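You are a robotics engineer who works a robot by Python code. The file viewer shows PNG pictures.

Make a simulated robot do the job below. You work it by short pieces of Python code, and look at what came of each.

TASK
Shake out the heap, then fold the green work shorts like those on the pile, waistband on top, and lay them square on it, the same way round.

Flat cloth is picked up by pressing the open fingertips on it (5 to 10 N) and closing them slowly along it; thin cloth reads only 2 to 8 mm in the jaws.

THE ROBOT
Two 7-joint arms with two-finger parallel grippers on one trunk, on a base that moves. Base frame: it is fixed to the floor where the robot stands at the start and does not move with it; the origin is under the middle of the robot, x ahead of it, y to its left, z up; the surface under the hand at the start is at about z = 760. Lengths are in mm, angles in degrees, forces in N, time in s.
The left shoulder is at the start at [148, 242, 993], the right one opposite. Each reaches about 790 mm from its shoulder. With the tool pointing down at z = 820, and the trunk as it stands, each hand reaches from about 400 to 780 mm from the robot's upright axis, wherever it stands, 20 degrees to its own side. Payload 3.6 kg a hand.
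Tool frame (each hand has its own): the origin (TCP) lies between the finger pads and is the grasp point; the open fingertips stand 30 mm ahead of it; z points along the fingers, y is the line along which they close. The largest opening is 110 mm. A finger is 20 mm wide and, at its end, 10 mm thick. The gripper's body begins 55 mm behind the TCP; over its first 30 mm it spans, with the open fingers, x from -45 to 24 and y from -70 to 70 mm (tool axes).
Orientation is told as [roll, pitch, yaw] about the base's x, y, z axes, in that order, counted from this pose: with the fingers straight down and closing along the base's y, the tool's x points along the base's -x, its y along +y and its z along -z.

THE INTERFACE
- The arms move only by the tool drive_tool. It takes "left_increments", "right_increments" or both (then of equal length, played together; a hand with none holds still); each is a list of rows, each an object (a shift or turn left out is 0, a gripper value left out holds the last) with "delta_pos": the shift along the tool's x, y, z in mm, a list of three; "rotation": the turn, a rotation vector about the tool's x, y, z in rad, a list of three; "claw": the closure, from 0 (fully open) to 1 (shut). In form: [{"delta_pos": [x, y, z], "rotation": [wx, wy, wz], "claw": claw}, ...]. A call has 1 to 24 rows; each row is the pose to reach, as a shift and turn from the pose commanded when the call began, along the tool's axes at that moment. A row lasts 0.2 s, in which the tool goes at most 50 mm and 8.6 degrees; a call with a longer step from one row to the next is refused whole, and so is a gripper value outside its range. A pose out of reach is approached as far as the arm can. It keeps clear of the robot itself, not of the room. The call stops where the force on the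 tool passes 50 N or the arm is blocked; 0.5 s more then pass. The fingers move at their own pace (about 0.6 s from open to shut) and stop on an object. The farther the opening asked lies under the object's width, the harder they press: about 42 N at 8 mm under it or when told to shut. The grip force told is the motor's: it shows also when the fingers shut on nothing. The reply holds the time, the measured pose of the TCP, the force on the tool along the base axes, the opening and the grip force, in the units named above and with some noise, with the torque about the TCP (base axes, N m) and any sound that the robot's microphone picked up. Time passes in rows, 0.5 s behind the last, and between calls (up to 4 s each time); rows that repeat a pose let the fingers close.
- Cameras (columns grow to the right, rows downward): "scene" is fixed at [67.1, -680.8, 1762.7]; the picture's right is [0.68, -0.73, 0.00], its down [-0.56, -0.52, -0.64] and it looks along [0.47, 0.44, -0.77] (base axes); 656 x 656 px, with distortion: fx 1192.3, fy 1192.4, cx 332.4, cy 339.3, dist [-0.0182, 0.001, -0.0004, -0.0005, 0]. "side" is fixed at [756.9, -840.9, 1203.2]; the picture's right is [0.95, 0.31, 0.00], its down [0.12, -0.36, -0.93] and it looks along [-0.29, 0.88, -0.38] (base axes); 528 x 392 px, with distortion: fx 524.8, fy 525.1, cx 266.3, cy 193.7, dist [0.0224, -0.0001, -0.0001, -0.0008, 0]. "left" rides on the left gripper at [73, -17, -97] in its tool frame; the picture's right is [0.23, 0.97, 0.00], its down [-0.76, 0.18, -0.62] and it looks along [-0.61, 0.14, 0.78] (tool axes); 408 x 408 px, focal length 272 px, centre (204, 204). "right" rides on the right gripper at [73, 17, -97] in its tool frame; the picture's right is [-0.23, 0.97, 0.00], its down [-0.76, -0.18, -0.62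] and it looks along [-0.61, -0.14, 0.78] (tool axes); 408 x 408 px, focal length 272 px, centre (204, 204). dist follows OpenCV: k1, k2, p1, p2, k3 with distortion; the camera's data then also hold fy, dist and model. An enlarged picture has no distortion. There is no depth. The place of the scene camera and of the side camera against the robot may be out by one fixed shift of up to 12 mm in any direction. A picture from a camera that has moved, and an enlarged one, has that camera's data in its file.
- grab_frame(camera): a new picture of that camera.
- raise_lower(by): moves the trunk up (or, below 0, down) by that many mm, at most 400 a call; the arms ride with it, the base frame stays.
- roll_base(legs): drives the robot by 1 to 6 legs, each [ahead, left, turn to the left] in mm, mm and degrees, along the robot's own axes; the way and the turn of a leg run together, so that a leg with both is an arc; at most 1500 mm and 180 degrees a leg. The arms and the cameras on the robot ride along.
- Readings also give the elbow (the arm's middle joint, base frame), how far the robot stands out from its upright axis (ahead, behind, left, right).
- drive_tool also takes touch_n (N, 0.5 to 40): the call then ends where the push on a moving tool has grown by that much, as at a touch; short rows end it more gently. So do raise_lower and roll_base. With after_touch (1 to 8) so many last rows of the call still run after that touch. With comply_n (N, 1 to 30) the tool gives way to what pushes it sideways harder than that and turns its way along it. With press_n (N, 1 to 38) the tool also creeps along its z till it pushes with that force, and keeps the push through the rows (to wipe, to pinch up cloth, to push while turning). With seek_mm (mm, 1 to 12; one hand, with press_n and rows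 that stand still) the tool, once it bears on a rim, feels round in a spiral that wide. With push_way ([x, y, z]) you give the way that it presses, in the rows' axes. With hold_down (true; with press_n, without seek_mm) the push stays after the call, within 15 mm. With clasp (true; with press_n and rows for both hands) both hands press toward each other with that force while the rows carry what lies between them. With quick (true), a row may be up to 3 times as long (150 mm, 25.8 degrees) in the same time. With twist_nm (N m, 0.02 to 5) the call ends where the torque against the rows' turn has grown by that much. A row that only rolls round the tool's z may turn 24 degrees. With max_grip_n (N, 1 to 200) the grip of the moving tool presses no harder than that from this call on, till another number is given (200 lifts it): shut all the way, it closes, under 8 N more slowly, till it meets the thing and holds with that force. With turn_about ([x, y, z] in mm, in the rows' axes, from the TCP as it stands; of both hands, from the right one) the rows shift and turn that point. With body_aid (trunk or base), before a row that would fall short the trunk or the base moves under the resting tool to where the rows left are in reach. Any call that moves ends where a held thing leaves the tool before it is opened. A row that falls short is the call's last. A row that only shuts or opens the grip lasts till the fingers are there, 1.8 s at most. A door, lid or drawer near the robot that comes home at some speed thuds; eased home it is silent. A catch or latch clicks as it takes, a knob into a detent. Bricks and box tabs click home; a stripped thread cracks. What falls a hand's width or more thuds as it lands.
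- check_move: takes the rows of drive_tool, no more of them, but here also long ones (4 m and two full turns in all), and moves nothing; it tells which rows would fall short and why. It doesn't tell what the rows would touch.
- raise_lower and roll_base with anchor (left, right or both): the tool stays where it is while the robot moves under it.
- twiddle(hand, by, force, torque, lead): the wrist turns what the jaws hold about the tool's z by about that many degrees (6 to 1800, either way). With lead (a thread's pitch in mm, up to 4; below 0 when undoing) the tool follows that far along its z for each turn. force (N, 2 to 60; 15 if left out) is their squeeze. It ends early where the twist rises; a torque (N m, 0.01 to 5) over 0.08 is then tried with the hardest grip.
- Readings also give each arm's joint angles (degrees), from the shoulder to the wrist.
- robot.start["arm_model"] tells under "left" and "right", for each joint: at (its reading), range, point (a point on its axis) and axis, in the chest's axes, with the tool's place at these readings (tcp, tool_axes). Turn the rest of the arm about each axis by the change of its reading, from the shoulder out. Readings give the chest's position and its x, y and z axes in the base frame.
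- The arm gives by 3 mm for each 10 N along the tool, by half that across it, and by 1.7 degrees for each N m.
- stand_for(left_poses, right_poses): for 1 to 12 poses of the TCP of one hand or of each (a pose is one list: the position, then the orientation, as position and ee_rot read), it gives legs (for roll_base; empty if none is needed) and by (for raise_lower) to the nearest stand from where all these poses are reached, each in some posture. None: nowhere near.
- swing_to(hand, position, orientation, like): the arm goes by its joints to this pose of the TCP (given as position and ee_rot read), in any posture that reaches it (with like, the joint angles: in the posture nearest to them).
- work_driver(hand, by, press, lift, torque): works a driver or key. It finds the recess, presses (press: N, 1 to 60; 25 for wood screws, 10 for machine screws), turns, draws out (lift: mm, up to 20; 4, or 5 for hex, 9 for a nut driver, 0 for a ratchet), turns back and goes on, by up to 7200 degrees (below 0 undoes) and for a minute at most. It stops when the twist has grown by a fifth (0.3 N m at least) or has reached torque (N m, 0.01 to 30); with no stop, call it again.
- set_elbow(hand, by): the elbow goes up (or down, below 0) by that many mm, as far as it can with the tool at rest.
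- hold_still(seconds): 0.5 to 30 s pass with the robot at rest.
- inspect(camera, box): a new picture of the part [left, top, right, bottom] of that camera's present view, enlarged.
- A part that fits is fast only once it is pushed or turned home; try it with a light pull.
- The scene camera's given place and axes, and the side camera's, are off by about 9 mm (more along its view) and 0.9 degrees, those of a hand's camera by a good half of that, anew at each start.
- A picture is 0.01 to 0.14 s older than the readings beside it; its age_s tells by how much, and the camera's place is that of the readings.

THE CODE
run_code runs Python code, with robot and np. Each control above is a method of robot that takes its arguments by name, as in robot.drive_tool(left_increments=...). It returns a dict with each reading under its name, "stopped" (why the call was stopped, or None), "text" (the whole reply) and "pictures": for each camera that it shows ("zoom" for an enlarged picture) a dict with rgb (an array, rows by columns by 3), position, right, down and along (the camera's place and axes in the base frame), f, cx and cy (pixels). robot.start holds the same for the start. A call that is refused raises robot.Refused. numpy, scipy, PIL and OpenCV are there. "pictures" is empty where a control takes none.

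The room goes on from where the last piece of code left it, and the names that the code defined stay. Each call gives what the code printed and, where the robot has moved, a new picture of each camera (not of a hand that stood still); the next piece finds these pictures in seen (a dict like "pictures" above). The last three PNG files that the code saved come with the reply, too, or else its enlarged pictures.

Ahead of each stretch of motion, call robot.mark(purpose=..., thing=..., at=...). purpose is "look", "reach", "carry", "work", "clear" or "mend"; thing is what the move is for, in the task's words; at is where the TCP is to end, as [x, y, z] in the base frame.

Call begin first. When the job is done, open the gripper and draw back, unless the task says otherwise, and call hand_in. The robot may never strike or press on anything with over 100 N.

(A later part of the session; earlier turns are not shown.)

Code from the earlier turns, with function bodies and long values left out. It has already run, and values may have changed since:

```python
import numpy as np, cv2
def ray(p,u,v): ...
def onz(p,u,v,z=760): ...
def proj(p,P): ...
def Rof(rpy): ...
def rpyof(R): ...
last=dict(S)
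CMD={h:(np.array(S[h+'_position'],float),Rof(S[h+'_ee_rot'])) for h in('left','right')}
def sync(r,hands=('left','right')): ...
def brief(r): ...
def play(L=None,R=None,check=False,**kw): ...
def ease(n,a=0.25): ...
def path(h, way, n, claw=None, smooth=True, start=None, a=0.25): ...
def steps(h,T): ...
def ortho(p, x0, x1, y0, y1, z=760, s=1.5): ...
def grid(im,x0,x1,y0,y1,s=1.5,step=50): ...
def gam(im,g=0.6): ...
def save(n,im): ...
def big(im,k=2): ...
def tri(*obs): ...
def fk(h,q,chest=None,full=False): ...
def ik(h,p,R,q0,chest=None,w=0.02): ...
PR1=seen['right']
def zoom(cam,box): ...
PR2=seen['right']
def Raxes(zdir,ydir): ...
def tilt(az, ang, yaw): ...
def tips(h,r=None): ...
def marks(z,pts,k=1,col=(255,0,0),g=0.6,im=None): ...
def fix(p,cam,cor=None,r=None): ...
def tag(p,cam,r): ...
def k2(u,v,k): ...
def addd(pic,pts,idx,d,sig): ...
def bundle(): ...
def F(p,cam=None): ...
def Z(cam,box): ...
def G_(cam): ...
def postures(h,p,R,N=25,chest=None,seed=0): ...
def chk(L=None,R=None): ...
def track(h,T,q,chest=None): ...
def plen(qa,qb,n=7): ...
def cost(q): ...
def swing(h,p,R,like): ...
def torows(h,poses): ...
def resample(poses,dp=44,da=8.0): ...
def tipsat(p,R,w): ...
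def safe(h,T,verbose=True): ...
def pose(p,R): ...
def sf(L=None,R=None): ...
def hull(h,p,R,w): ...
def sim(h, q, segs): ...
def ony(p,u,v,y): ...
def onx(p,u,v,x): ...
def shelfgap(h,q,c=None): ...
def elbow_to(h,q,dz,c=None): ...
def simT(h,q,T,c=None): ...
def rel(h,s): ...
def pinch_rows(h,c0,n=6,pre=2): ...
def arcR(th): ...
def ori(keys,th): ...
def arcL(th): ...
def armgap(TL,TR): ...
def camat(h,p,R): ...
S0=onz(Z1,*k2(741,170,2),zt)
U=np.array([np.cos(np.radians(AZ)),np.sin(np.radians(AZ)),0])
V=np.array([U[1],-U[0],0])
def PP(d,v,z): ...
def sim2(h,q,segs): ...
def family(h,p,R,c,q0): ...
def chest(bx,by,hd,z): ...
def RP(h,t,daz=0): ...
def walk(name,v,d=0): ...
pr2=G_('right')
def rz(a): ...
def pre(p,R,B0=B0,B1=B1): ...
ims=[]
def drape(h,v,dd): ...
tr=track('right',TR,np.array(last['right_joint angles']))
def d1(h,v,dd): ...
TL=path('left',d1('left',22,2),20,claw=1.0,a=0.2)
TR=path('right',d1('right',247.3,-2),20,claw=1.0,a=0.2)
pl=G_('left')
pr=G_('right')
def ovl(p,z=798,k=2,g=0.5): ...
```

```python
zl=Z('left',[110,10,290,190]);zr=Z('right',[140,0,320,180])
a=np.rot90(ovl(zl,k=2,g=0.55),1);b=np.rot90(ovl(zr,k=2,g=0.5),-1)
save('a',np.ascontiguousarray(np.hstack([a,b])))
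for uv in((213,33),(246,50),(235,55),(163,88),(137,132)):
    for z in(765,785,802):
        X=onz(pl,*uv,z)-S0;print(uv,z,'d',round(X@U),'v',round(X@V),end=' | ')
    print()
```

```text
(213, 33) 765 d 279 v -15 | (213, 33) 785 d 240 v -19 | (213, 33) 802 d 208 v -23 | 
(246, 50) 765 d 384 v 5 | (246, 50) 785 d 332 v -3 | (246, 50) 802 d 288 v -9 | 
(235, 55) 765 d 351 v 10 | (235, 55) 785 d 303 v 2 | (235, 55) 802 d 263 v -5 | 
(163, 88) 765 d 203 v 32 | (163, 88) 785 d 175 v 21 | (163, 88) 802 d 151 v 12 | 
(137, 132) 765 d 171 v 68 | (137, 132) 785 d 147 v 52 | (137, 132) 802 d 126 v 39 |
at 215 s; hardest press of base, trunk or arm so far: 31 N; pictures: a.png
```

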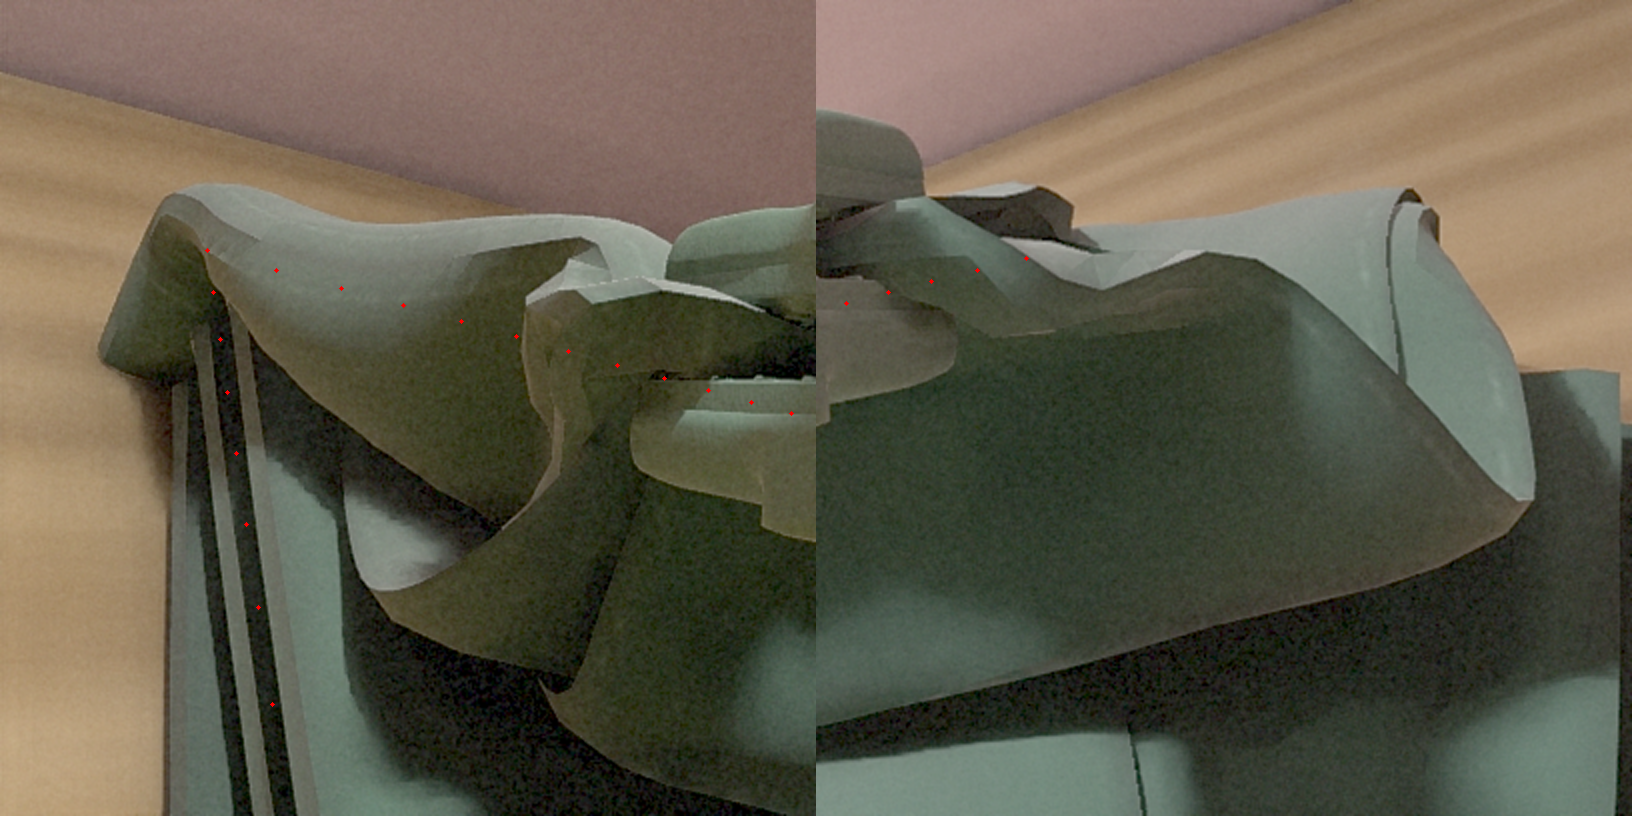

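```python
def d2(h,v,dd): return [(PP(45+dd,v,870),RP(h,57.5)),(PP(15+dd,v,848),RP(h,55)),(PP(-7+dd,v,835),RP(h,54))]
TL=path('left',d2('left',23.5,2),11,claw=1.0,a=0.3);TR=path('right',d2('right',248.8,-2),11,claw=1.0,a=0.3)
assert safe('left',TL) and safe('right',TR) and 'every row' in chk(TL,TR)
robot.mark(purpose='carry',thing='lay the folded green work shorts on the pile',at=[float(x) for x in PP(-7,136,835)])
r=play(TL,TR)
print('shelf',shelfgap('right',np.array(last['right_joint angles'])))
pl=G_('left');pr=G_('right')
save('a',np.ascontiguousarray(np.hstack([np.rot90(ovl(pl),1),np.rot90(ovl(pr),-1)])))
```

```text
left steps (np.float64(11.3), np.float64(0.8)) elbow zmin 989.0 end [ 578. -324. 1000.] wrist zmin 947.0 q end [ 135.   -3.  -98.  105.  105. -131.   74.] ik err 0.0 bad []
right steps (np.float64(11.3), np.float64(0.8)) elbow zmin 904.0 end [ 111. -909.  904.] wrist zmin 947.0 q end [ 111.   72.  -74.  130. -147.   72.  123.] ik err 0.0 bad []
t 217.8 stopped None
  left [569.0, -592.4, 837.1] [54.7, -0.1, -102.4] F [3.7, -0.4, 4.7] w 6.8 g 31.1 q [135.8, -2.8, -97.9, 104.9, 104.5, -130.7, 74.4] el [577.0, -323.9, 1002.9]
  right [516.1, -811.1, 836.8] [-54.2, 0.1, 77.3] F [2.3, -0.7, 2.5] w 7.5 g 13.7 q [109.3, 71.8, -72.4, 130.4, -147.8, 73.3, 123.0] el [112.0, -909.1, 902.0]
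  left joints allow a turn about the tool's z of: [260.0, -100.0] | right joints allow a turn about the tool's z of: [50.0, -320.0] | trunk travel left (down, up): [-34.0, 729.0] | robot x, y, heading: [55.2, -296.2, -24.9] | stands out: [670.0, 300.0, 300.0, 600.0] | chest position: [209.1, -369.5, 921.1] | hardest press of base, trunk or arm so far: 31 N | stops so far: 1
shelf 72
at 218 s; hardest press of base, trunk or arm so far: 31 N; pictures: scene, right, left, side, a.png
```

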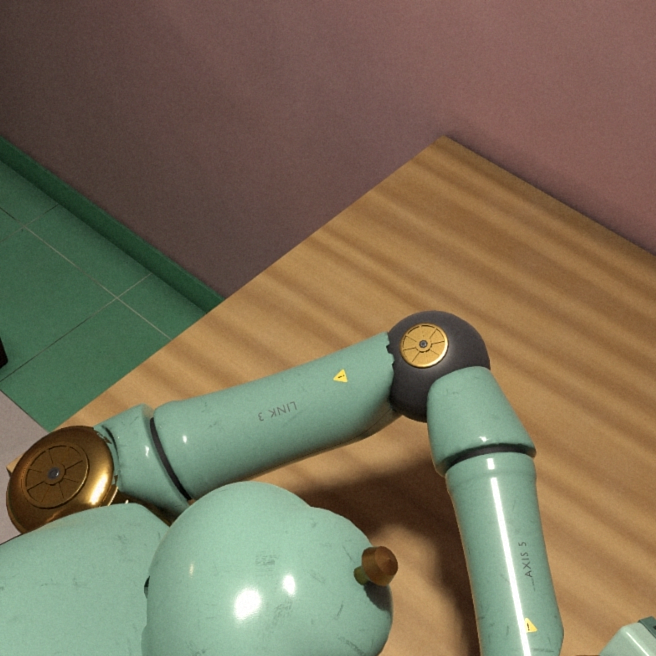

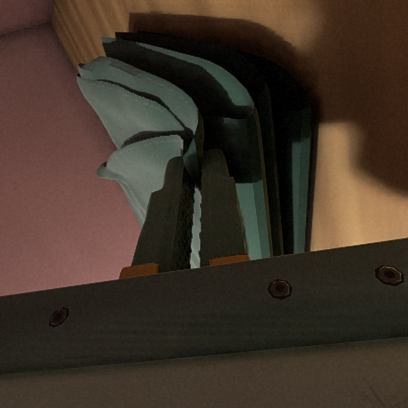

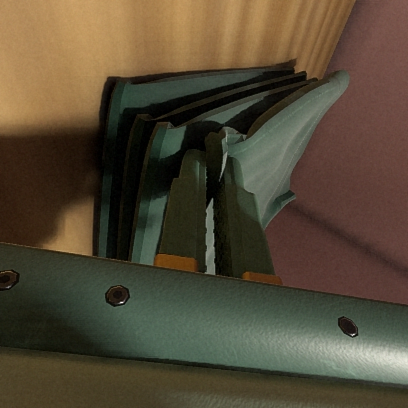

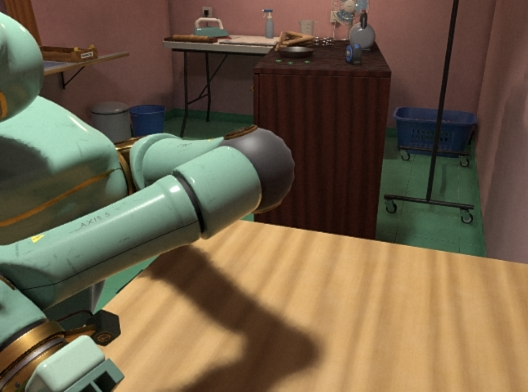

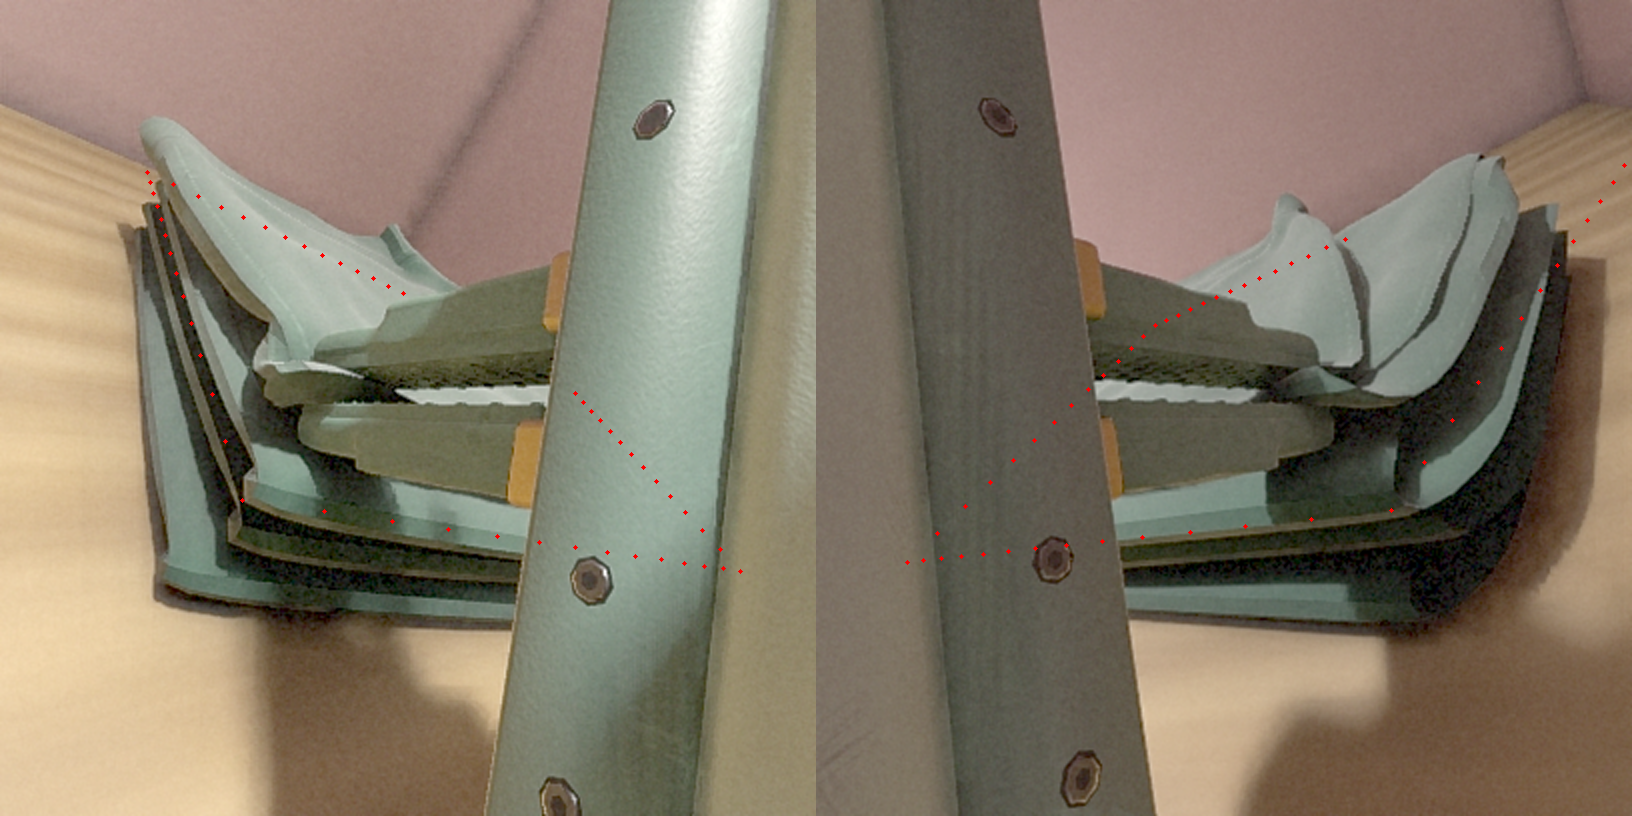

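```python
zl=Z('left',[190,40,370,220]);zr=Z('right',[60,20,240,200])
a=np.rot90(ovl(zl,k=2,g=0.55),1);b=np.rot90(ovl(zr,k=2,g=0.5),-1)
save('a',np.ascontiguousarray(np.hstack([a,b])))
def dv(X): X=np.array(X,float);return (round((X-S0)@U),round((X-S0)@V),round(X[2]))
X,e=tri((pl,294,196),(pr,99,171));print('outer waist corner',dv(X),e)
for z in(805,810,815,820,825): print(z,dv(onz(pl,347,73,z)))
zl2=Z('left',[90,90,270,270]);zr2=Z('right',[150,70,330,250])
a=np.rot90(ovl(zl2,k=2,g=0.5),1);b=np.rot90(ovl(zr2,k=2,g=0.45),-1)
save('b',np.ascontiguousarray(np.hstack([a,b])))
```

```text
outer waist corner (281, 159, 837) [0.7, 0.7]
805 (407, 2, 805)
810 (370, -2, 810)
815 (333, -5, 815)
820 (297, -9, 820)
825 (260, -13, 825)
at 218 s; hardest press of base, trunk or arm so far: 31 N; pictures: a.png, b.png
```

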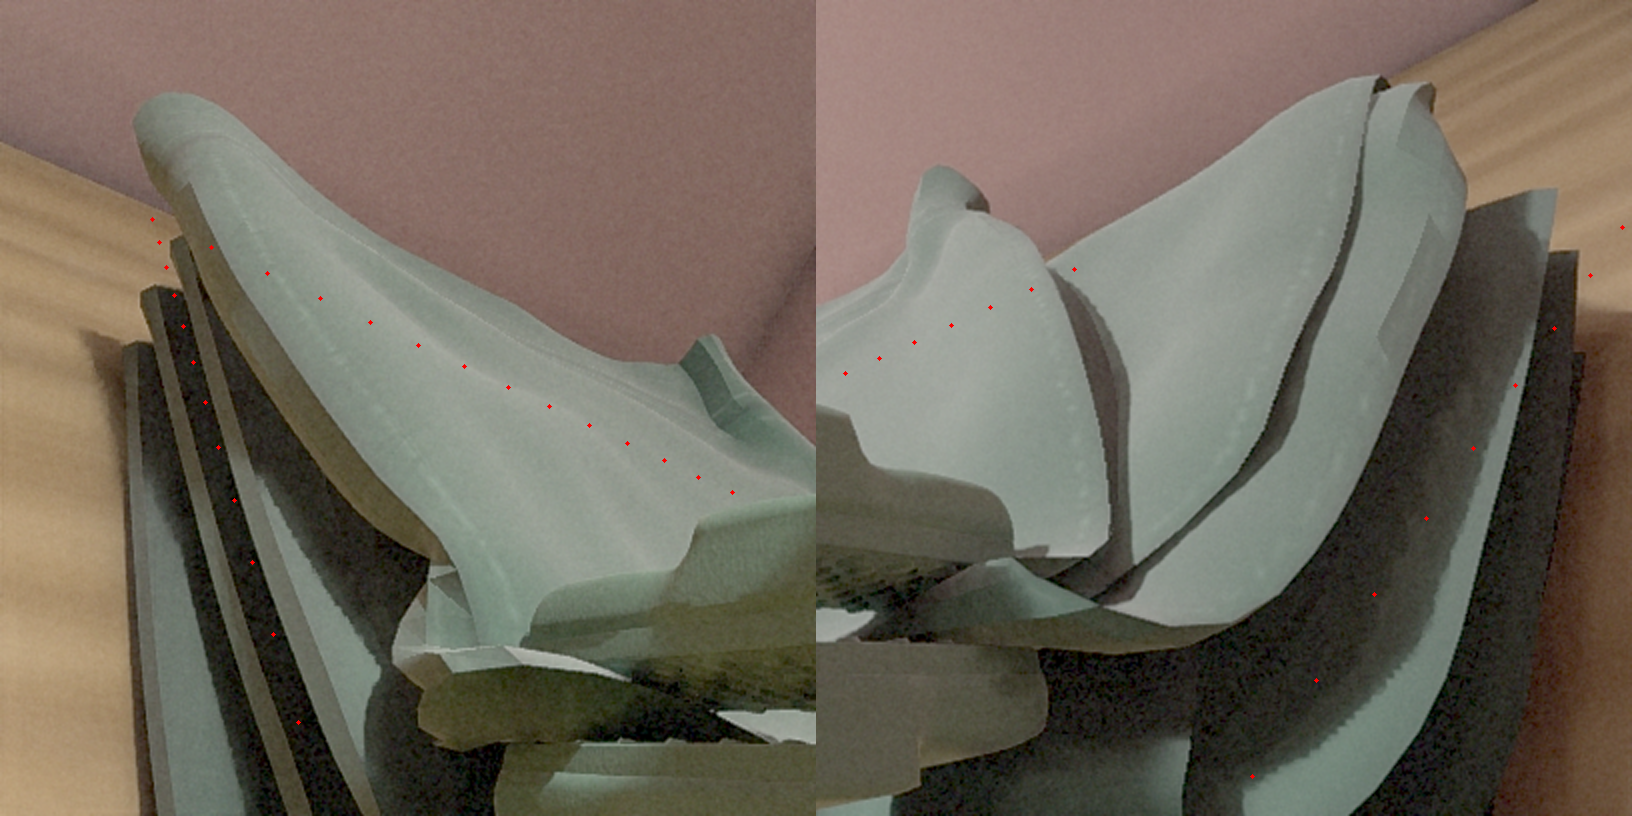

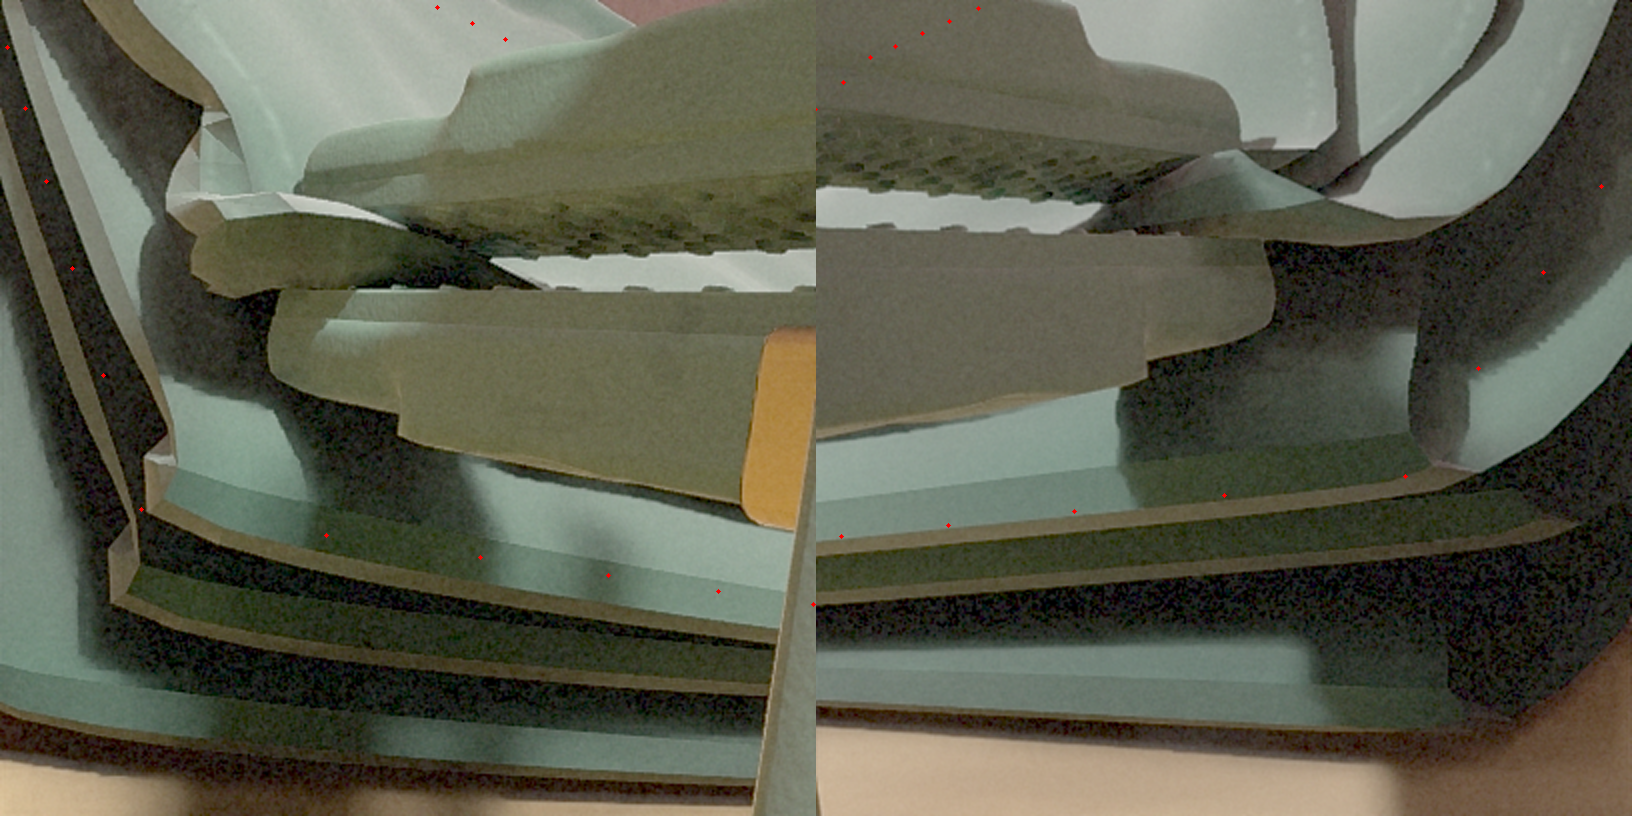

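```python
TL=path('left',[(PP(-9,25,838.5),RP('left',54)),(PP(-14.5,26.5,838.5),RP('left',54))],4,claw=1.0)
TR=path('right',[(PP(-14.5,250.3,838),RP('right',54)),(PP(-21.5,251.7,838),RP('right',54))],4,claw=1.0)
assert safe('left',TL) and safe('right',TR) and 'every row' in chk(TL,TR)
robot.mark(purpose='carry',thing='lay the folded green work shorts square on the pile',at=[float(x) for x in PP(-18,139,838)])
r=play(TL,TR)
pl=G_('left');pr=G_('right')
zl=Z('left',[110,20,370,280]);zr=Z('right',[60,0,320,260])
a=np.rot90(ovl(zl,z=803,k=2,g=0.55),1);b=np.rot90(ovl(zr,z=803,k=2,g=0.5),-1)
save('a',np.ascontiguousarray(np.hstack([a,b])))
```

```text
left steps (np.float64(3.3), np.float64(0.0)) elbow zmin 1003.0 end [ 572. -328. 1008.] wrist zmin 949.0 q end [ 137.   -4.  -98.  105.  107. -131.   76.] ik err 0.0 bad []
right steps (np.float64(4.1), np.float64(0.0)) elbow zmin 902.0 end [  98. -908.  904.] wrist zmin 948.0 q end [ 109.   74.  -72.  132. -146.   72.  123.] ik err 0.0 bad []
t 218.9 stopped None
  left [558.5, -593.4, 839.3] [54.4, 0.0, -102.5] F [2.5, 0.2, 1.9] w 6.8 g 31.6 q [137.2, -4.1, -98.0, 105.1, 106.6, -130.8, 75.9] el [571.2, -328.0, 1009.9]
  right [503.1, -811.3, 838.7] [-54.0, 0.1, 77.4] F [1.8, 0.0, 1.4] w 7.5 g 13.9 q [109.2, 74.2, -71.7, 132.4, -146.5, 73.3, 122.7] el [98.9, -908.0, 903.9]
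  left joints allow a turn about the tool's z of: [260.0, -100.0] | right joints allow a turn about the tool's z of: [50.0, -310.0] | trunk travel left (down, up): [-34.0, 729.0] | robot x, y, heading: [55.2, -296.1, -24.9] | stands out: [660.0, 300.0, 300.0, 600.0] | chest position: [208.9, -369.6, 921.0] | hardest press of base, trunk or arm so far: 31 N | stops so far: 1
at 219 s; hardest press of base, trunk or arm so far: 31 N; pictures: scene, right, left, side, a.png
```

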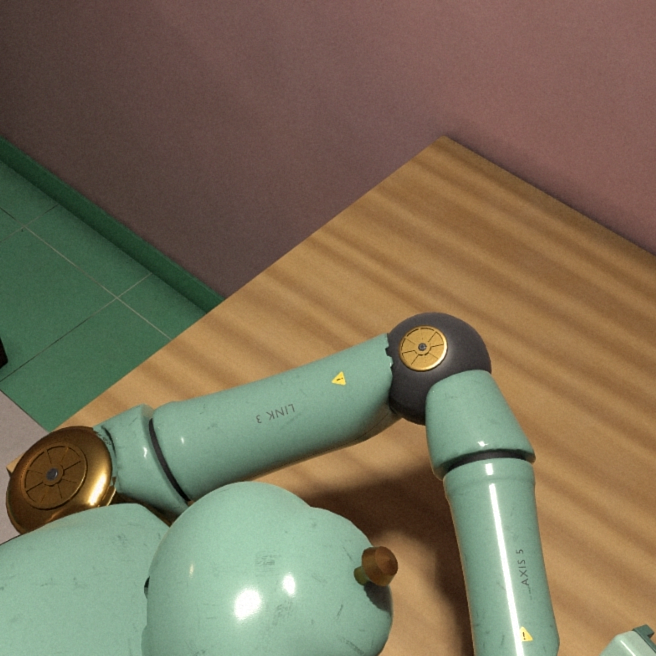

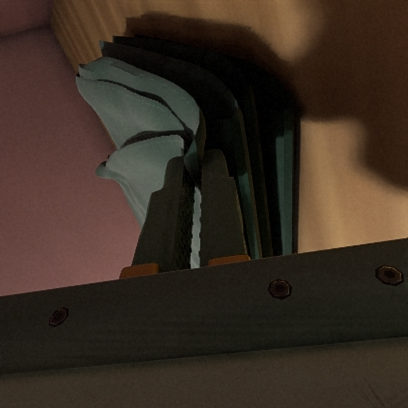

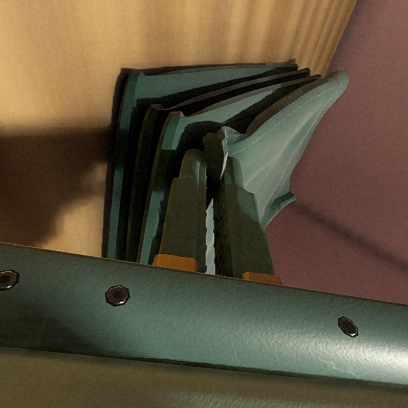

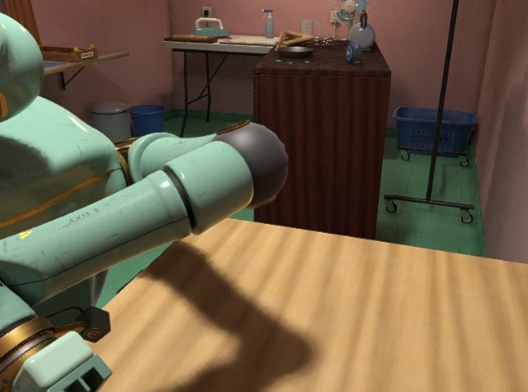

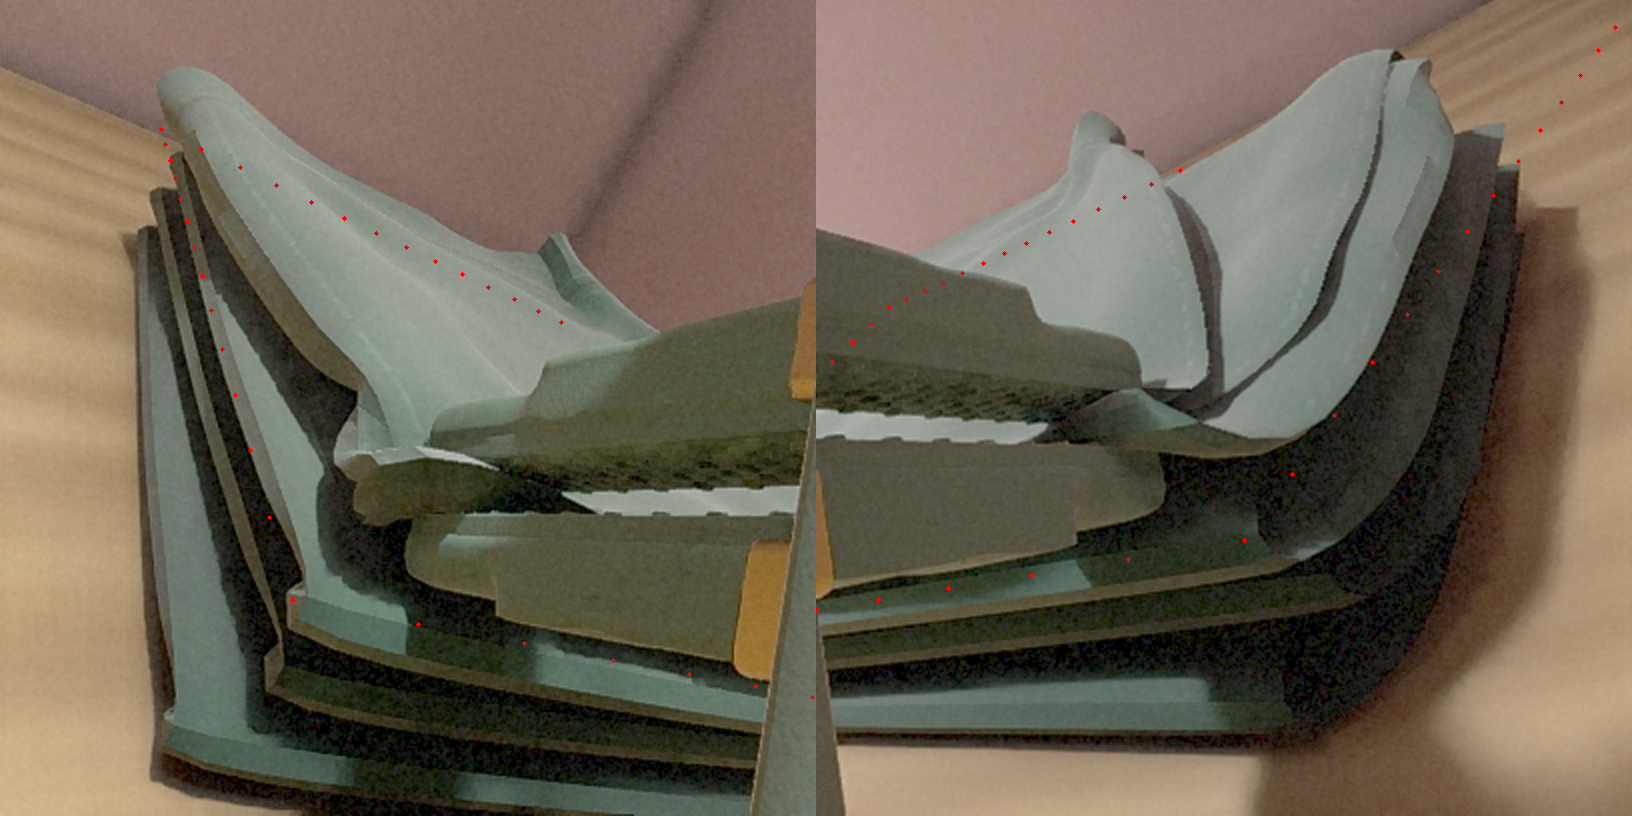

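```python
def rel(h):
    p,R=CMD[h];Zz=np.array([0,0,1.])
    rows=[(p+Zz*2.5,R,1.0),(p+Zz*5,R,0.90),(p+Zz*7-U*2,R,0.83),(p+Zz*8-U*8,R,0.78),(p+Zz*9-U*18,R,0.76),(p+Zz*12-U*29,R,0.74)]
    return rows
a=rel('left');b=rel('right')
TL=a+path('left',[(PP(-50,22,880),RP('left',50)),(PP(-10,10,970),RP('left',34)),(PP(40,5,1040),RP('left',20))],14,claw=[0.72,0.0,0.0],start=a[-1][:2],a=0.2)
TR=b+path('right',[(PP(-57,252,870),RP('right',52)),(PP(-45,255,915),RP('right',50)),(PP(-15,262,960),RP('right',50))],14,claw=[0.72,0.72,0.4,0.0,0.0],start=b[-1][:2],a=0.2)
print(safe('left',TL),safe('right',TR),armgap(TL,TR));print(chk(TL,TR))
tr=track('right',TR,np.array(last['right_joint angles']))
print([shelfgap('right',q) for q,e in tr]);print([fk('right',q,full=True)[2][3].round().tolist() for q,e in tr][::3]);print([int(q[3]) for q,e in tr])
for h,T in(('left',TL),('right',TR)):
    out=[]
    for p,R,c in T:
        w=110*(1-c);tips=[p+R@np.array([0,s*(w/2+10),30]) for s in(-1,1)];lo=min(tips,key=lambda x:x[2]);out.append((round((lo-S0)@U),round(lo[2])))
    print(h,out)
cam=camat('left',TL[-1][0],TL[-1][1]);print(proj(cam,[PP(0,0,815),PP(272,0,815),PP(272,190,815),PP(195,330,815),PP(0,272,815)]).round())
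cam=camat('right',TR[-1][0],TR[-1][1]);print(proj(cam,[PP(0,0,815),PP(272,0,815),PP(272,190,815),PP(195,330,815),PP(0,272,815)]).round())
```

```text
left steps (np.float64(19.0), np.float64(2.9)) elbow zmin 1010.0 end [ 538. -316. 1082.] wrist zmin 953.0 q end [ 150.   -5.  -76.   54.  148. -145.   39.] ik err 0.0 bad []
right steps (np.float64(11.4), np.float64(0.9)) elbow zmin 904.0 end [ 136. -907.  947.] wrist zmin 952.0 q end [ 127.   67.  -66.  119. -131.   94.  103.] ik err 0.0 bad []
True True [225, 225, 225, 225, 225, 225, 226, 229, 231, 234, 239, 244, 250, 257, 263, 269, 275, 282, 286, 289]
every row is in reach
[67, 66, 65, 64, 62, 57, 54, 50, 44, 40, 36, 34, 32, 29, 26, 24, 23, 22, 22, 22]
[[98.0, -908.0, 904.0], [92.0, -907.0, 907.0], [72.0, -905.0, 912.0], [79.0, -906.0, 919.0], [97.0, -908.0, 928.0], [115.0, -908.0, 937.0], [134.0, -907.0, 946.0]]
[132, 132, 132, 133, 135, 137, 137, 137, 136, 135, 134, 132, 130, 129, 127, 125, 123, 121, 119, 118]
left [(4, 815), (1, 813), (-4, 812), (-11, 811), (-22, 811), (-34, 813), (-38, 816), (-45, 825), (-52, 836), (-56, 848), (-57, 861), (-56, 874), (-55, 888), (-48, 905), (-42, 922), (-36, 940), (-28, 956), (-20, 973), (-14, 984), (-11, 990)]
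right [(-3, 815), (-6, 813), (-11, 812), (-18, 810), (-29, 811), (-41, 813), (-43, 815), (-46, 821), (-49, 831), (-49, 841), (-50, 846), (-51, 852), (-52, 857), (-53, 860), (-53, 864), (-53, 867), (-47, 875), (-41, 883), (-36, 888), (-34, 891)]
[[ 87.  47.]
 [306.  85.]
 [257. 195.]
 [200. 252.]
 [ 93. 241.]]
[[328. 293.]
 [199. 212.]
 [169. 121.]
 [167.   5.]
 [347.  67.]]
at 219 s; hardest press of base, trunk or arm so far: 31 N; pictures: scene, side
```

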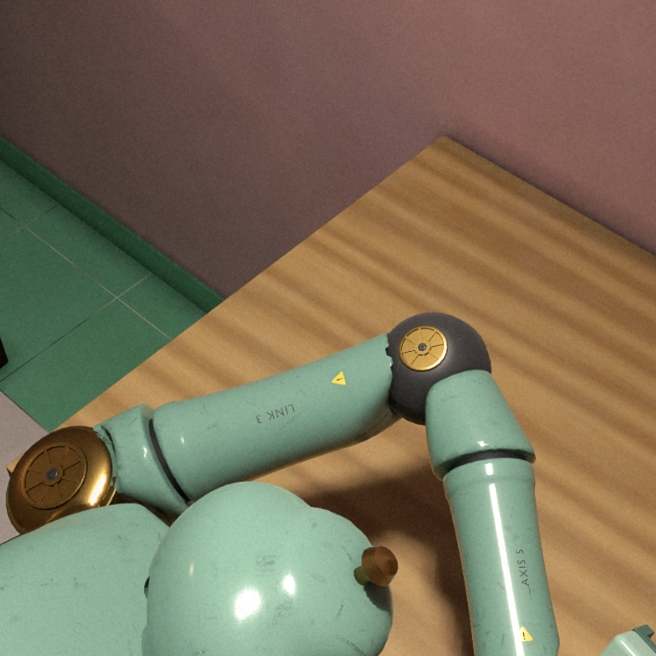

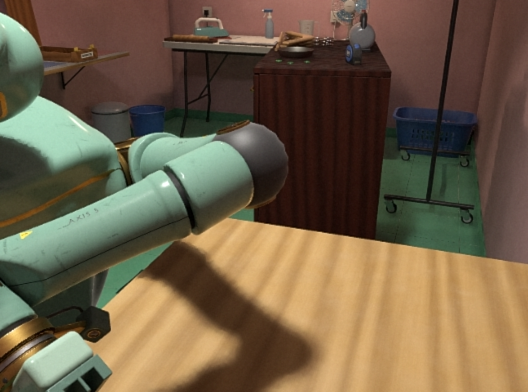

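```python
for end in [(PP(60,268,1030),RP('right',45)),(PP(85,268,1030),RP('right',40)),(PP(100,268,1040),RP('right',35))]:
    TR=b+path('right',[(PP(-55,252,868),RP('right',53)),(PP(-30,256,915),RP('right',53)),(PP(20,262,975),RP('right',50)),end],15,claw=[0.72,0.72,0.3,0.0,0.0,0.0],start=b[-1][:2],a=0.2)
    safe('right',TR)
    tr=track('right',TR,np.array(last['right_joint angles']))
    print([shelfgap('right',q) for q,e in tr])
    out=[]
    for p,R,c in TR:
        w=110*(1-c);tips=[p+R@np.array([0,s*(w/2+10),30]) for s in(-1,1)];lo=min(tips,key=lambda x:x[2]);out.append((round((lo-S0)@U),round(lo[2])))
    print(out)
    cam=camat('right',TR[-1][0],TR[-1][1]);print(proj(cam,[PP(0,0,815),PP(272,0,815),PP(272,190,815),PP(195,330,815),PP(0,272,815)]).round().tolist())
```

```text
right steps (np.float64(18.0), np.float64(1.2)) elbow zmin 904.0 end [ 219. -880.  999.] wrist zmin 952.0 q end [ 138.   49.  -71.   89. -130.  102.   87.] ik err 0.0 bad []
[67, 66, 65, 64, 62, 57, 53, 47, 41, 39, 36, 33, 31, 31, 33, 30, 28, 27, 28, 27, 27]
[(-3, 815), (-6, 813), (-11, 812), (-18, 810), (-29, 811), (-41, 813), (-43, 817), (-46, 828), (-43, 843), (-37, 855), (-32, 863), (-28, 869), (-22, 877), (-15, 885), (-8, 894), (2, 907), (11, 921), (19, 935), (27, 949), (33, 958), (35, 963)]
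[[402.0, 282.0], [237.0, 212.0], [218.0, 117.0], [245.0, -10.0], [491.0, 40.0]]
right steps (np.float64(19.2), np.float64(2.2)) elbow zmin 904.0 end [ 247. -864. 1014.] wrist zmin 952.0 q end [ 140.   43.  -75.   78. -129.  105.   81.] ik err 0.0 bad []
[67, 66, 65, 64, 62, 57, 53, 46, 41, 39, 35, 32, 30, 31, 31, 29, 29, 31, 33, 33, 34]
[(-3, 815), (-6, 813), (-11, 812), (-18, 810), (-29, 811), (-41, 813), (-44, 818), (-46, 829), (-42, 845), (-34, 859), (-29, 867), (-24, 875), (-18, 884), (-11, 893), (-2, 902), (9, 916), (20, 929), (31, 942), (42, 954), (50, 961), (54, 965)]
[[410.0, 281.0], [235.0, 218.0], [213.0, 122.0], [244.0, -9.0], [506.0, 36.0]]
right steps (np.float64(20.8), np.float64(2.9)) elbow zmin 904.0 end [ 271. -842. 1035.] wrist zmin 952.0 q end [ 144.   36.  -78.   66. -128.  109.   73.] ik err 0.0 bad []
[67, 66, 65, 64, 62, 57, 53, 46, 40, 38, 34, 31, 30, 33, 29, 29, 30, 32, 34, 37, 39]
[(-3, 815), (-6, 813), (-11, 812), (-18, 810), (-29, 811), (-41, 813), (-44, 818), (-46, 830), (-41, 847), (-32, 862), (-26, 871), (-20, 880), (-13, 890), (-4, 900), (4, 910), (15, 925), (27, 939), (39, 953), (51, 966), (60, 974), (64, 978)]
[[408.0, 269.0], [231.0, 219.0], [209.0, 124.0], [241.0, -9.0], [497.0, 30.0]]
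at 219 s; hardest press of base, trunk or arm so far: 31 N; pictures: none, as the robot has not moved
```

```python
TL=a+path('left',[(PP(-50,22,880),RP('left',50)),(PP(-10,10,970),RP('left',34)),(PP(40,5,1045),RP('left',20))],15,claw=[0.72,0.5,0.0,0.0,0.0],start=a[-1][:2],a=0.2)
TR=b+path('right',[(PP(-55,252,868),RP('right',53)),(PP(-30,256,915),RP('right',53)),(PP(20,262,975),RP('right',51)),(PP(55,268,1020),RP('right',47))],15,claw=[0.72,0.72,0.3,0.0,0.0,0.0],start=b[-1][:2],a=0.2)
assert safe('left',TL) and safe('right',TR) and 'every row' in chk(TL,TR)
sg=[shelfgap('right',q) for q,e in track('right',TR,np.array(last['right_joint angles']))];print(sg,armgap(TL,TR));assert min(sg)>22
robot.mark(purpose='clear',thing='green work shorts on the pile',at=[float(x) for x in PP(48,137,1032)])
r=play(TL,TR)
pl=G_('left');pr=G_('right')
def pov(p,z,s=2,d0=-60,d1=330,v0=-60,v1=380):
    ds=np.arange(d1,d0,-1/s);vs=np.arange(v0,v1,1/s);D,W_=np.meshgrid(ds,vs,indexing='ij')
    X=S0[None]+D.reshape(-1,1)*U+W_.reshape(-1,1)*V;X[:,2]=z
    uv=proj(p,X).reshape(D.shape+(2,)).astype(np.float32)
    return gam(cv2.remap(np.ascontiguousarray(p['rgb']),uv[...,0],uv[...,1],cv2.INTER_CUBIC),0.55)
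save('a',np.hstack([pov(pl,815),pov(pr,815)]))
```

```text
left steps (np.float64(18.1), np.float64(2.8)) elbow zmin 1010.0 end [ 534. -317. 1084.] wrist zmin 953.0 q end [ 151.   -5.  -76.   52.  149. -145.   39.] ik err 0.0 bad []
right steps (np.float64(17.2), np.float64(1.1)) elbow zmin 904.0 end [ 209. -887.  989.] wrist zmin 952.0 q end [ 136.   51.  -70.   94. -131.   99.   90.] ik err 0.0 bad []
[67, 66, 65, 64, 62, 57, 53, 47, 42, 39, 37, 34, 31, 31, 32, 33, 30, 28, 28, 29, 28] [225, 225, 225, 225, 225, 225, 226, 228, 231, 234, 237, 241, 245, 249, 252, 255, 258, 261, 263, 265, 266]
t 224.2 stopped None
  left [615.5, -583.7, 1045.0] [20.0, -0.2, -102.5] F [0.6, 0.3, 0.5] w 109.5 g 0.0 q [151.0, -4.6, -77.2, 53.4, 148.9, -143.9, 38.2] el [534.9, -314.2, 1087.0]
  right [574.1, -843.4, 1019.8] [-47.1, 0.2, 77.5] F [-0.4, -0.1, -0.4] w 110.2 g 0.2 q [136.1, 51.5, -70.4, 94.5, -130.7, 99.1, 90.5] el [208.1, -886.8, 989.9]
  left joints allow a turn about the tool's z of: [220.0, -160.0] | right joints allow a turn about the tool's z of: [100.0, -270.0] | trunk travel left (down, up): [-34.0, 729.0] | robot x, y, heading: [55.2, -296.2, -24.9] | stands out: [770.0, 300.0, 300.0, 540.0] | chest position: [208.5, -369.3, 922.0] | hardest press of base, trunk or arm so far: 31 N | stops so far: 1
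at 224 s; hardest press of base, trunk or arm so far: 31 N; pictures: scene, right, left, side, a.png
```

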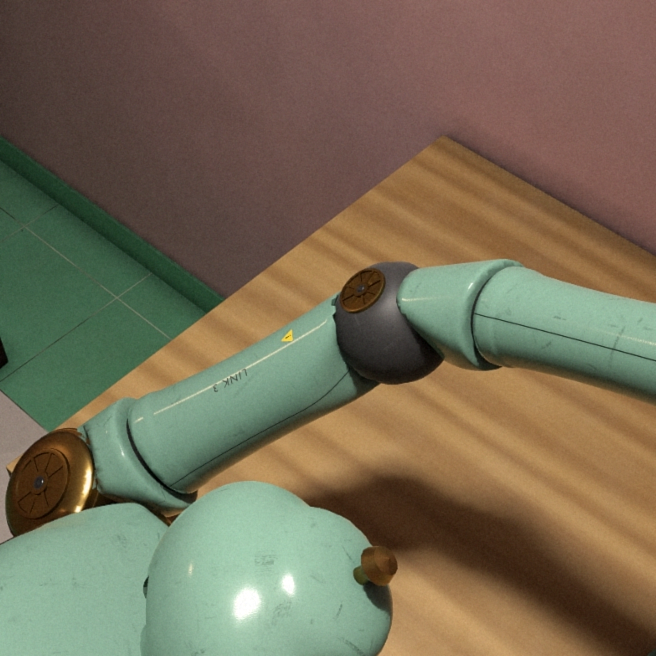

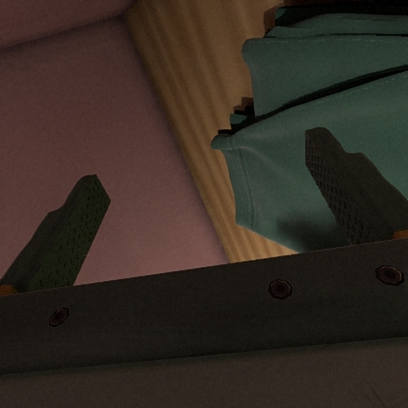

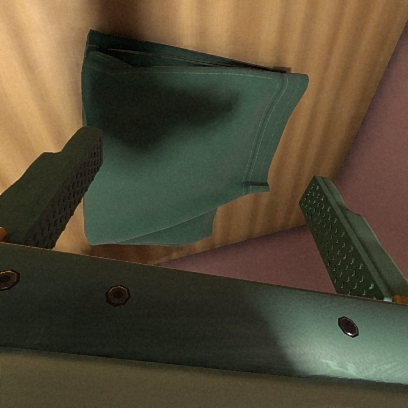

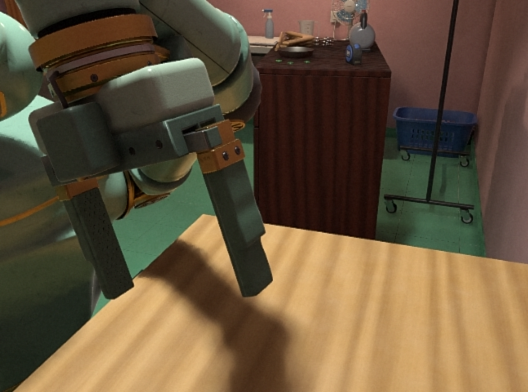

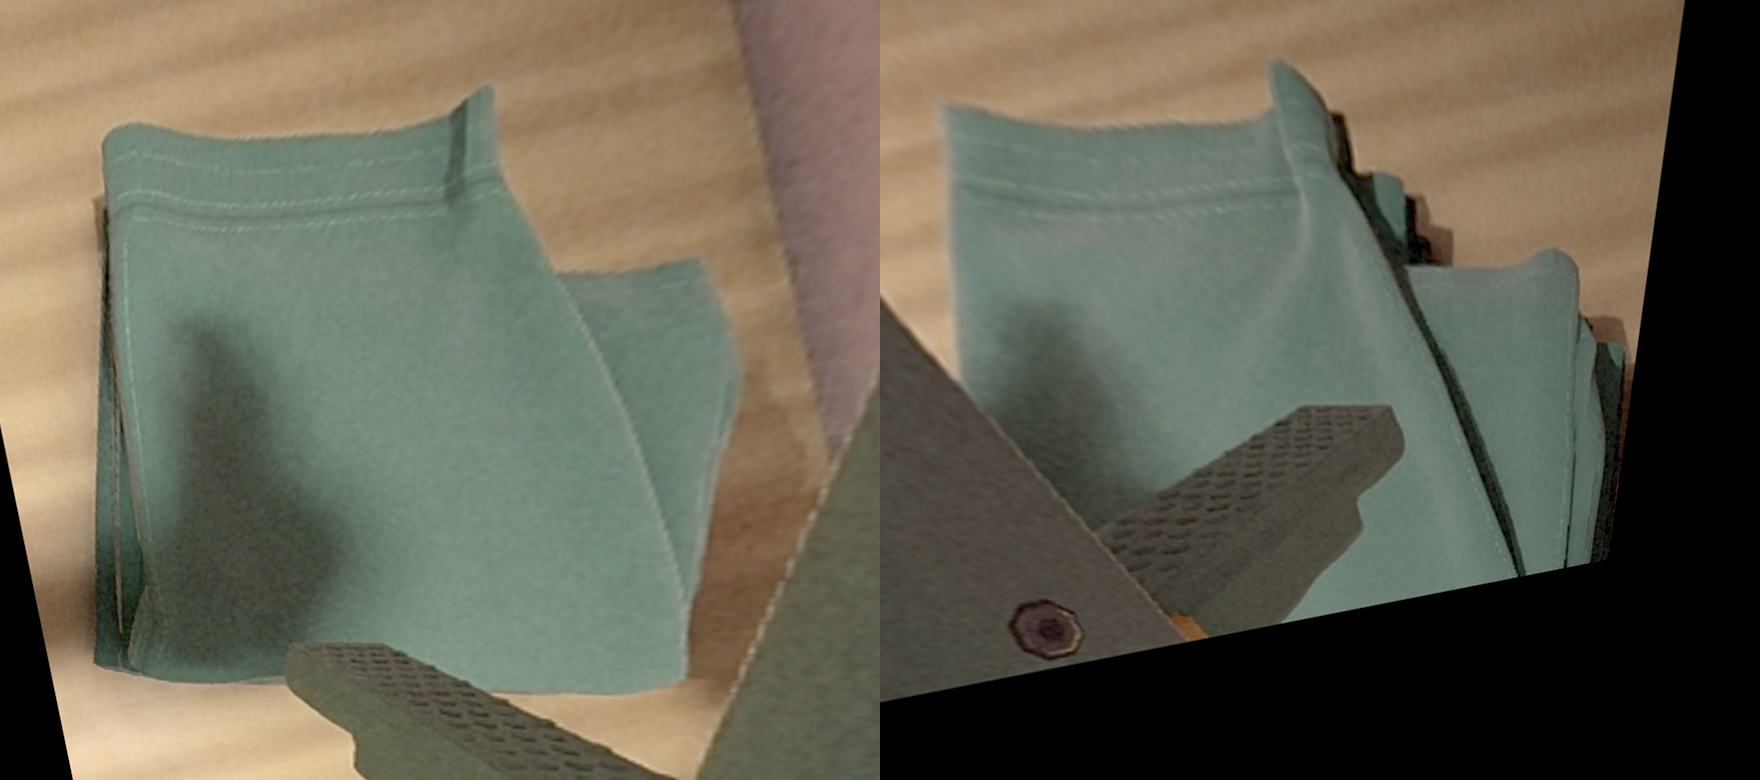

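```python
zl=Z('left',[65,15,325,275]);zr=Z('right',[190,0,408,260])
def P2(d,v,s=2): return (int(round((v+60)*s)),int(round((330-d)*s)))
# outline of the pile's top pair, from the first pictures
old=[(571,-567),(843,-627),(797,-814),(757,-808),(718,-818),(702,-893),(600,-870),(530,-848),(511,-832)]
old=[(round((np.array([x,y,0])-S0)@U),round((np.array([x,y,0])-S0)@V)) for x,y in old];print(old)
A_=pov(zl,816);B_=pov(PR1,800)
for im in(A_,B_): cv2.polylines(im,[np.array([P2(*q) for q in old],np.int32)],True,(255,0,0),1)
save('a',np.hstack([A_,B_]))
save('b',np.hstack([big(np.ascontiguousarray(np.rot90(gam(zl['rgb'],0.55),1)),2),big(np.ascontiguousarray(np.rot90(gam(zr['rgb'],0.5),-1)),2)[:816]]) if zr['rgb'].shape[1]>=408 else big(np.ascontiguousarray(np.rot90(gam(zl['rgb'],0.55),1)),2))
for n,(u1,v1),(u2,v2) in(('waist spine corner',(307,75),(236,221)),('waist outer kink',(270,189),(212,142)),('leg corner',(216,209),(243,42))):
    X,e=tri((pl,u1,v1),(pr,u2,v2));print(n,dv(X),e)
```

```text
[(-8, -2), (270, -3), (266, 190), (226, 193), (190, 211), (190, 288), (86, 287), (13, 281), (-9, 269)]
waist spine corner (261, -8, 821) [4.4, 4.4]
waist outer kink (266, 163, 837) [0.5, 0.5]
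leg corner (236, 276, 765) [7.9, 7.9]
at 224 s; hardest press of base, trunk or arm so far: 31 N; pictures: a.png, b.png
```

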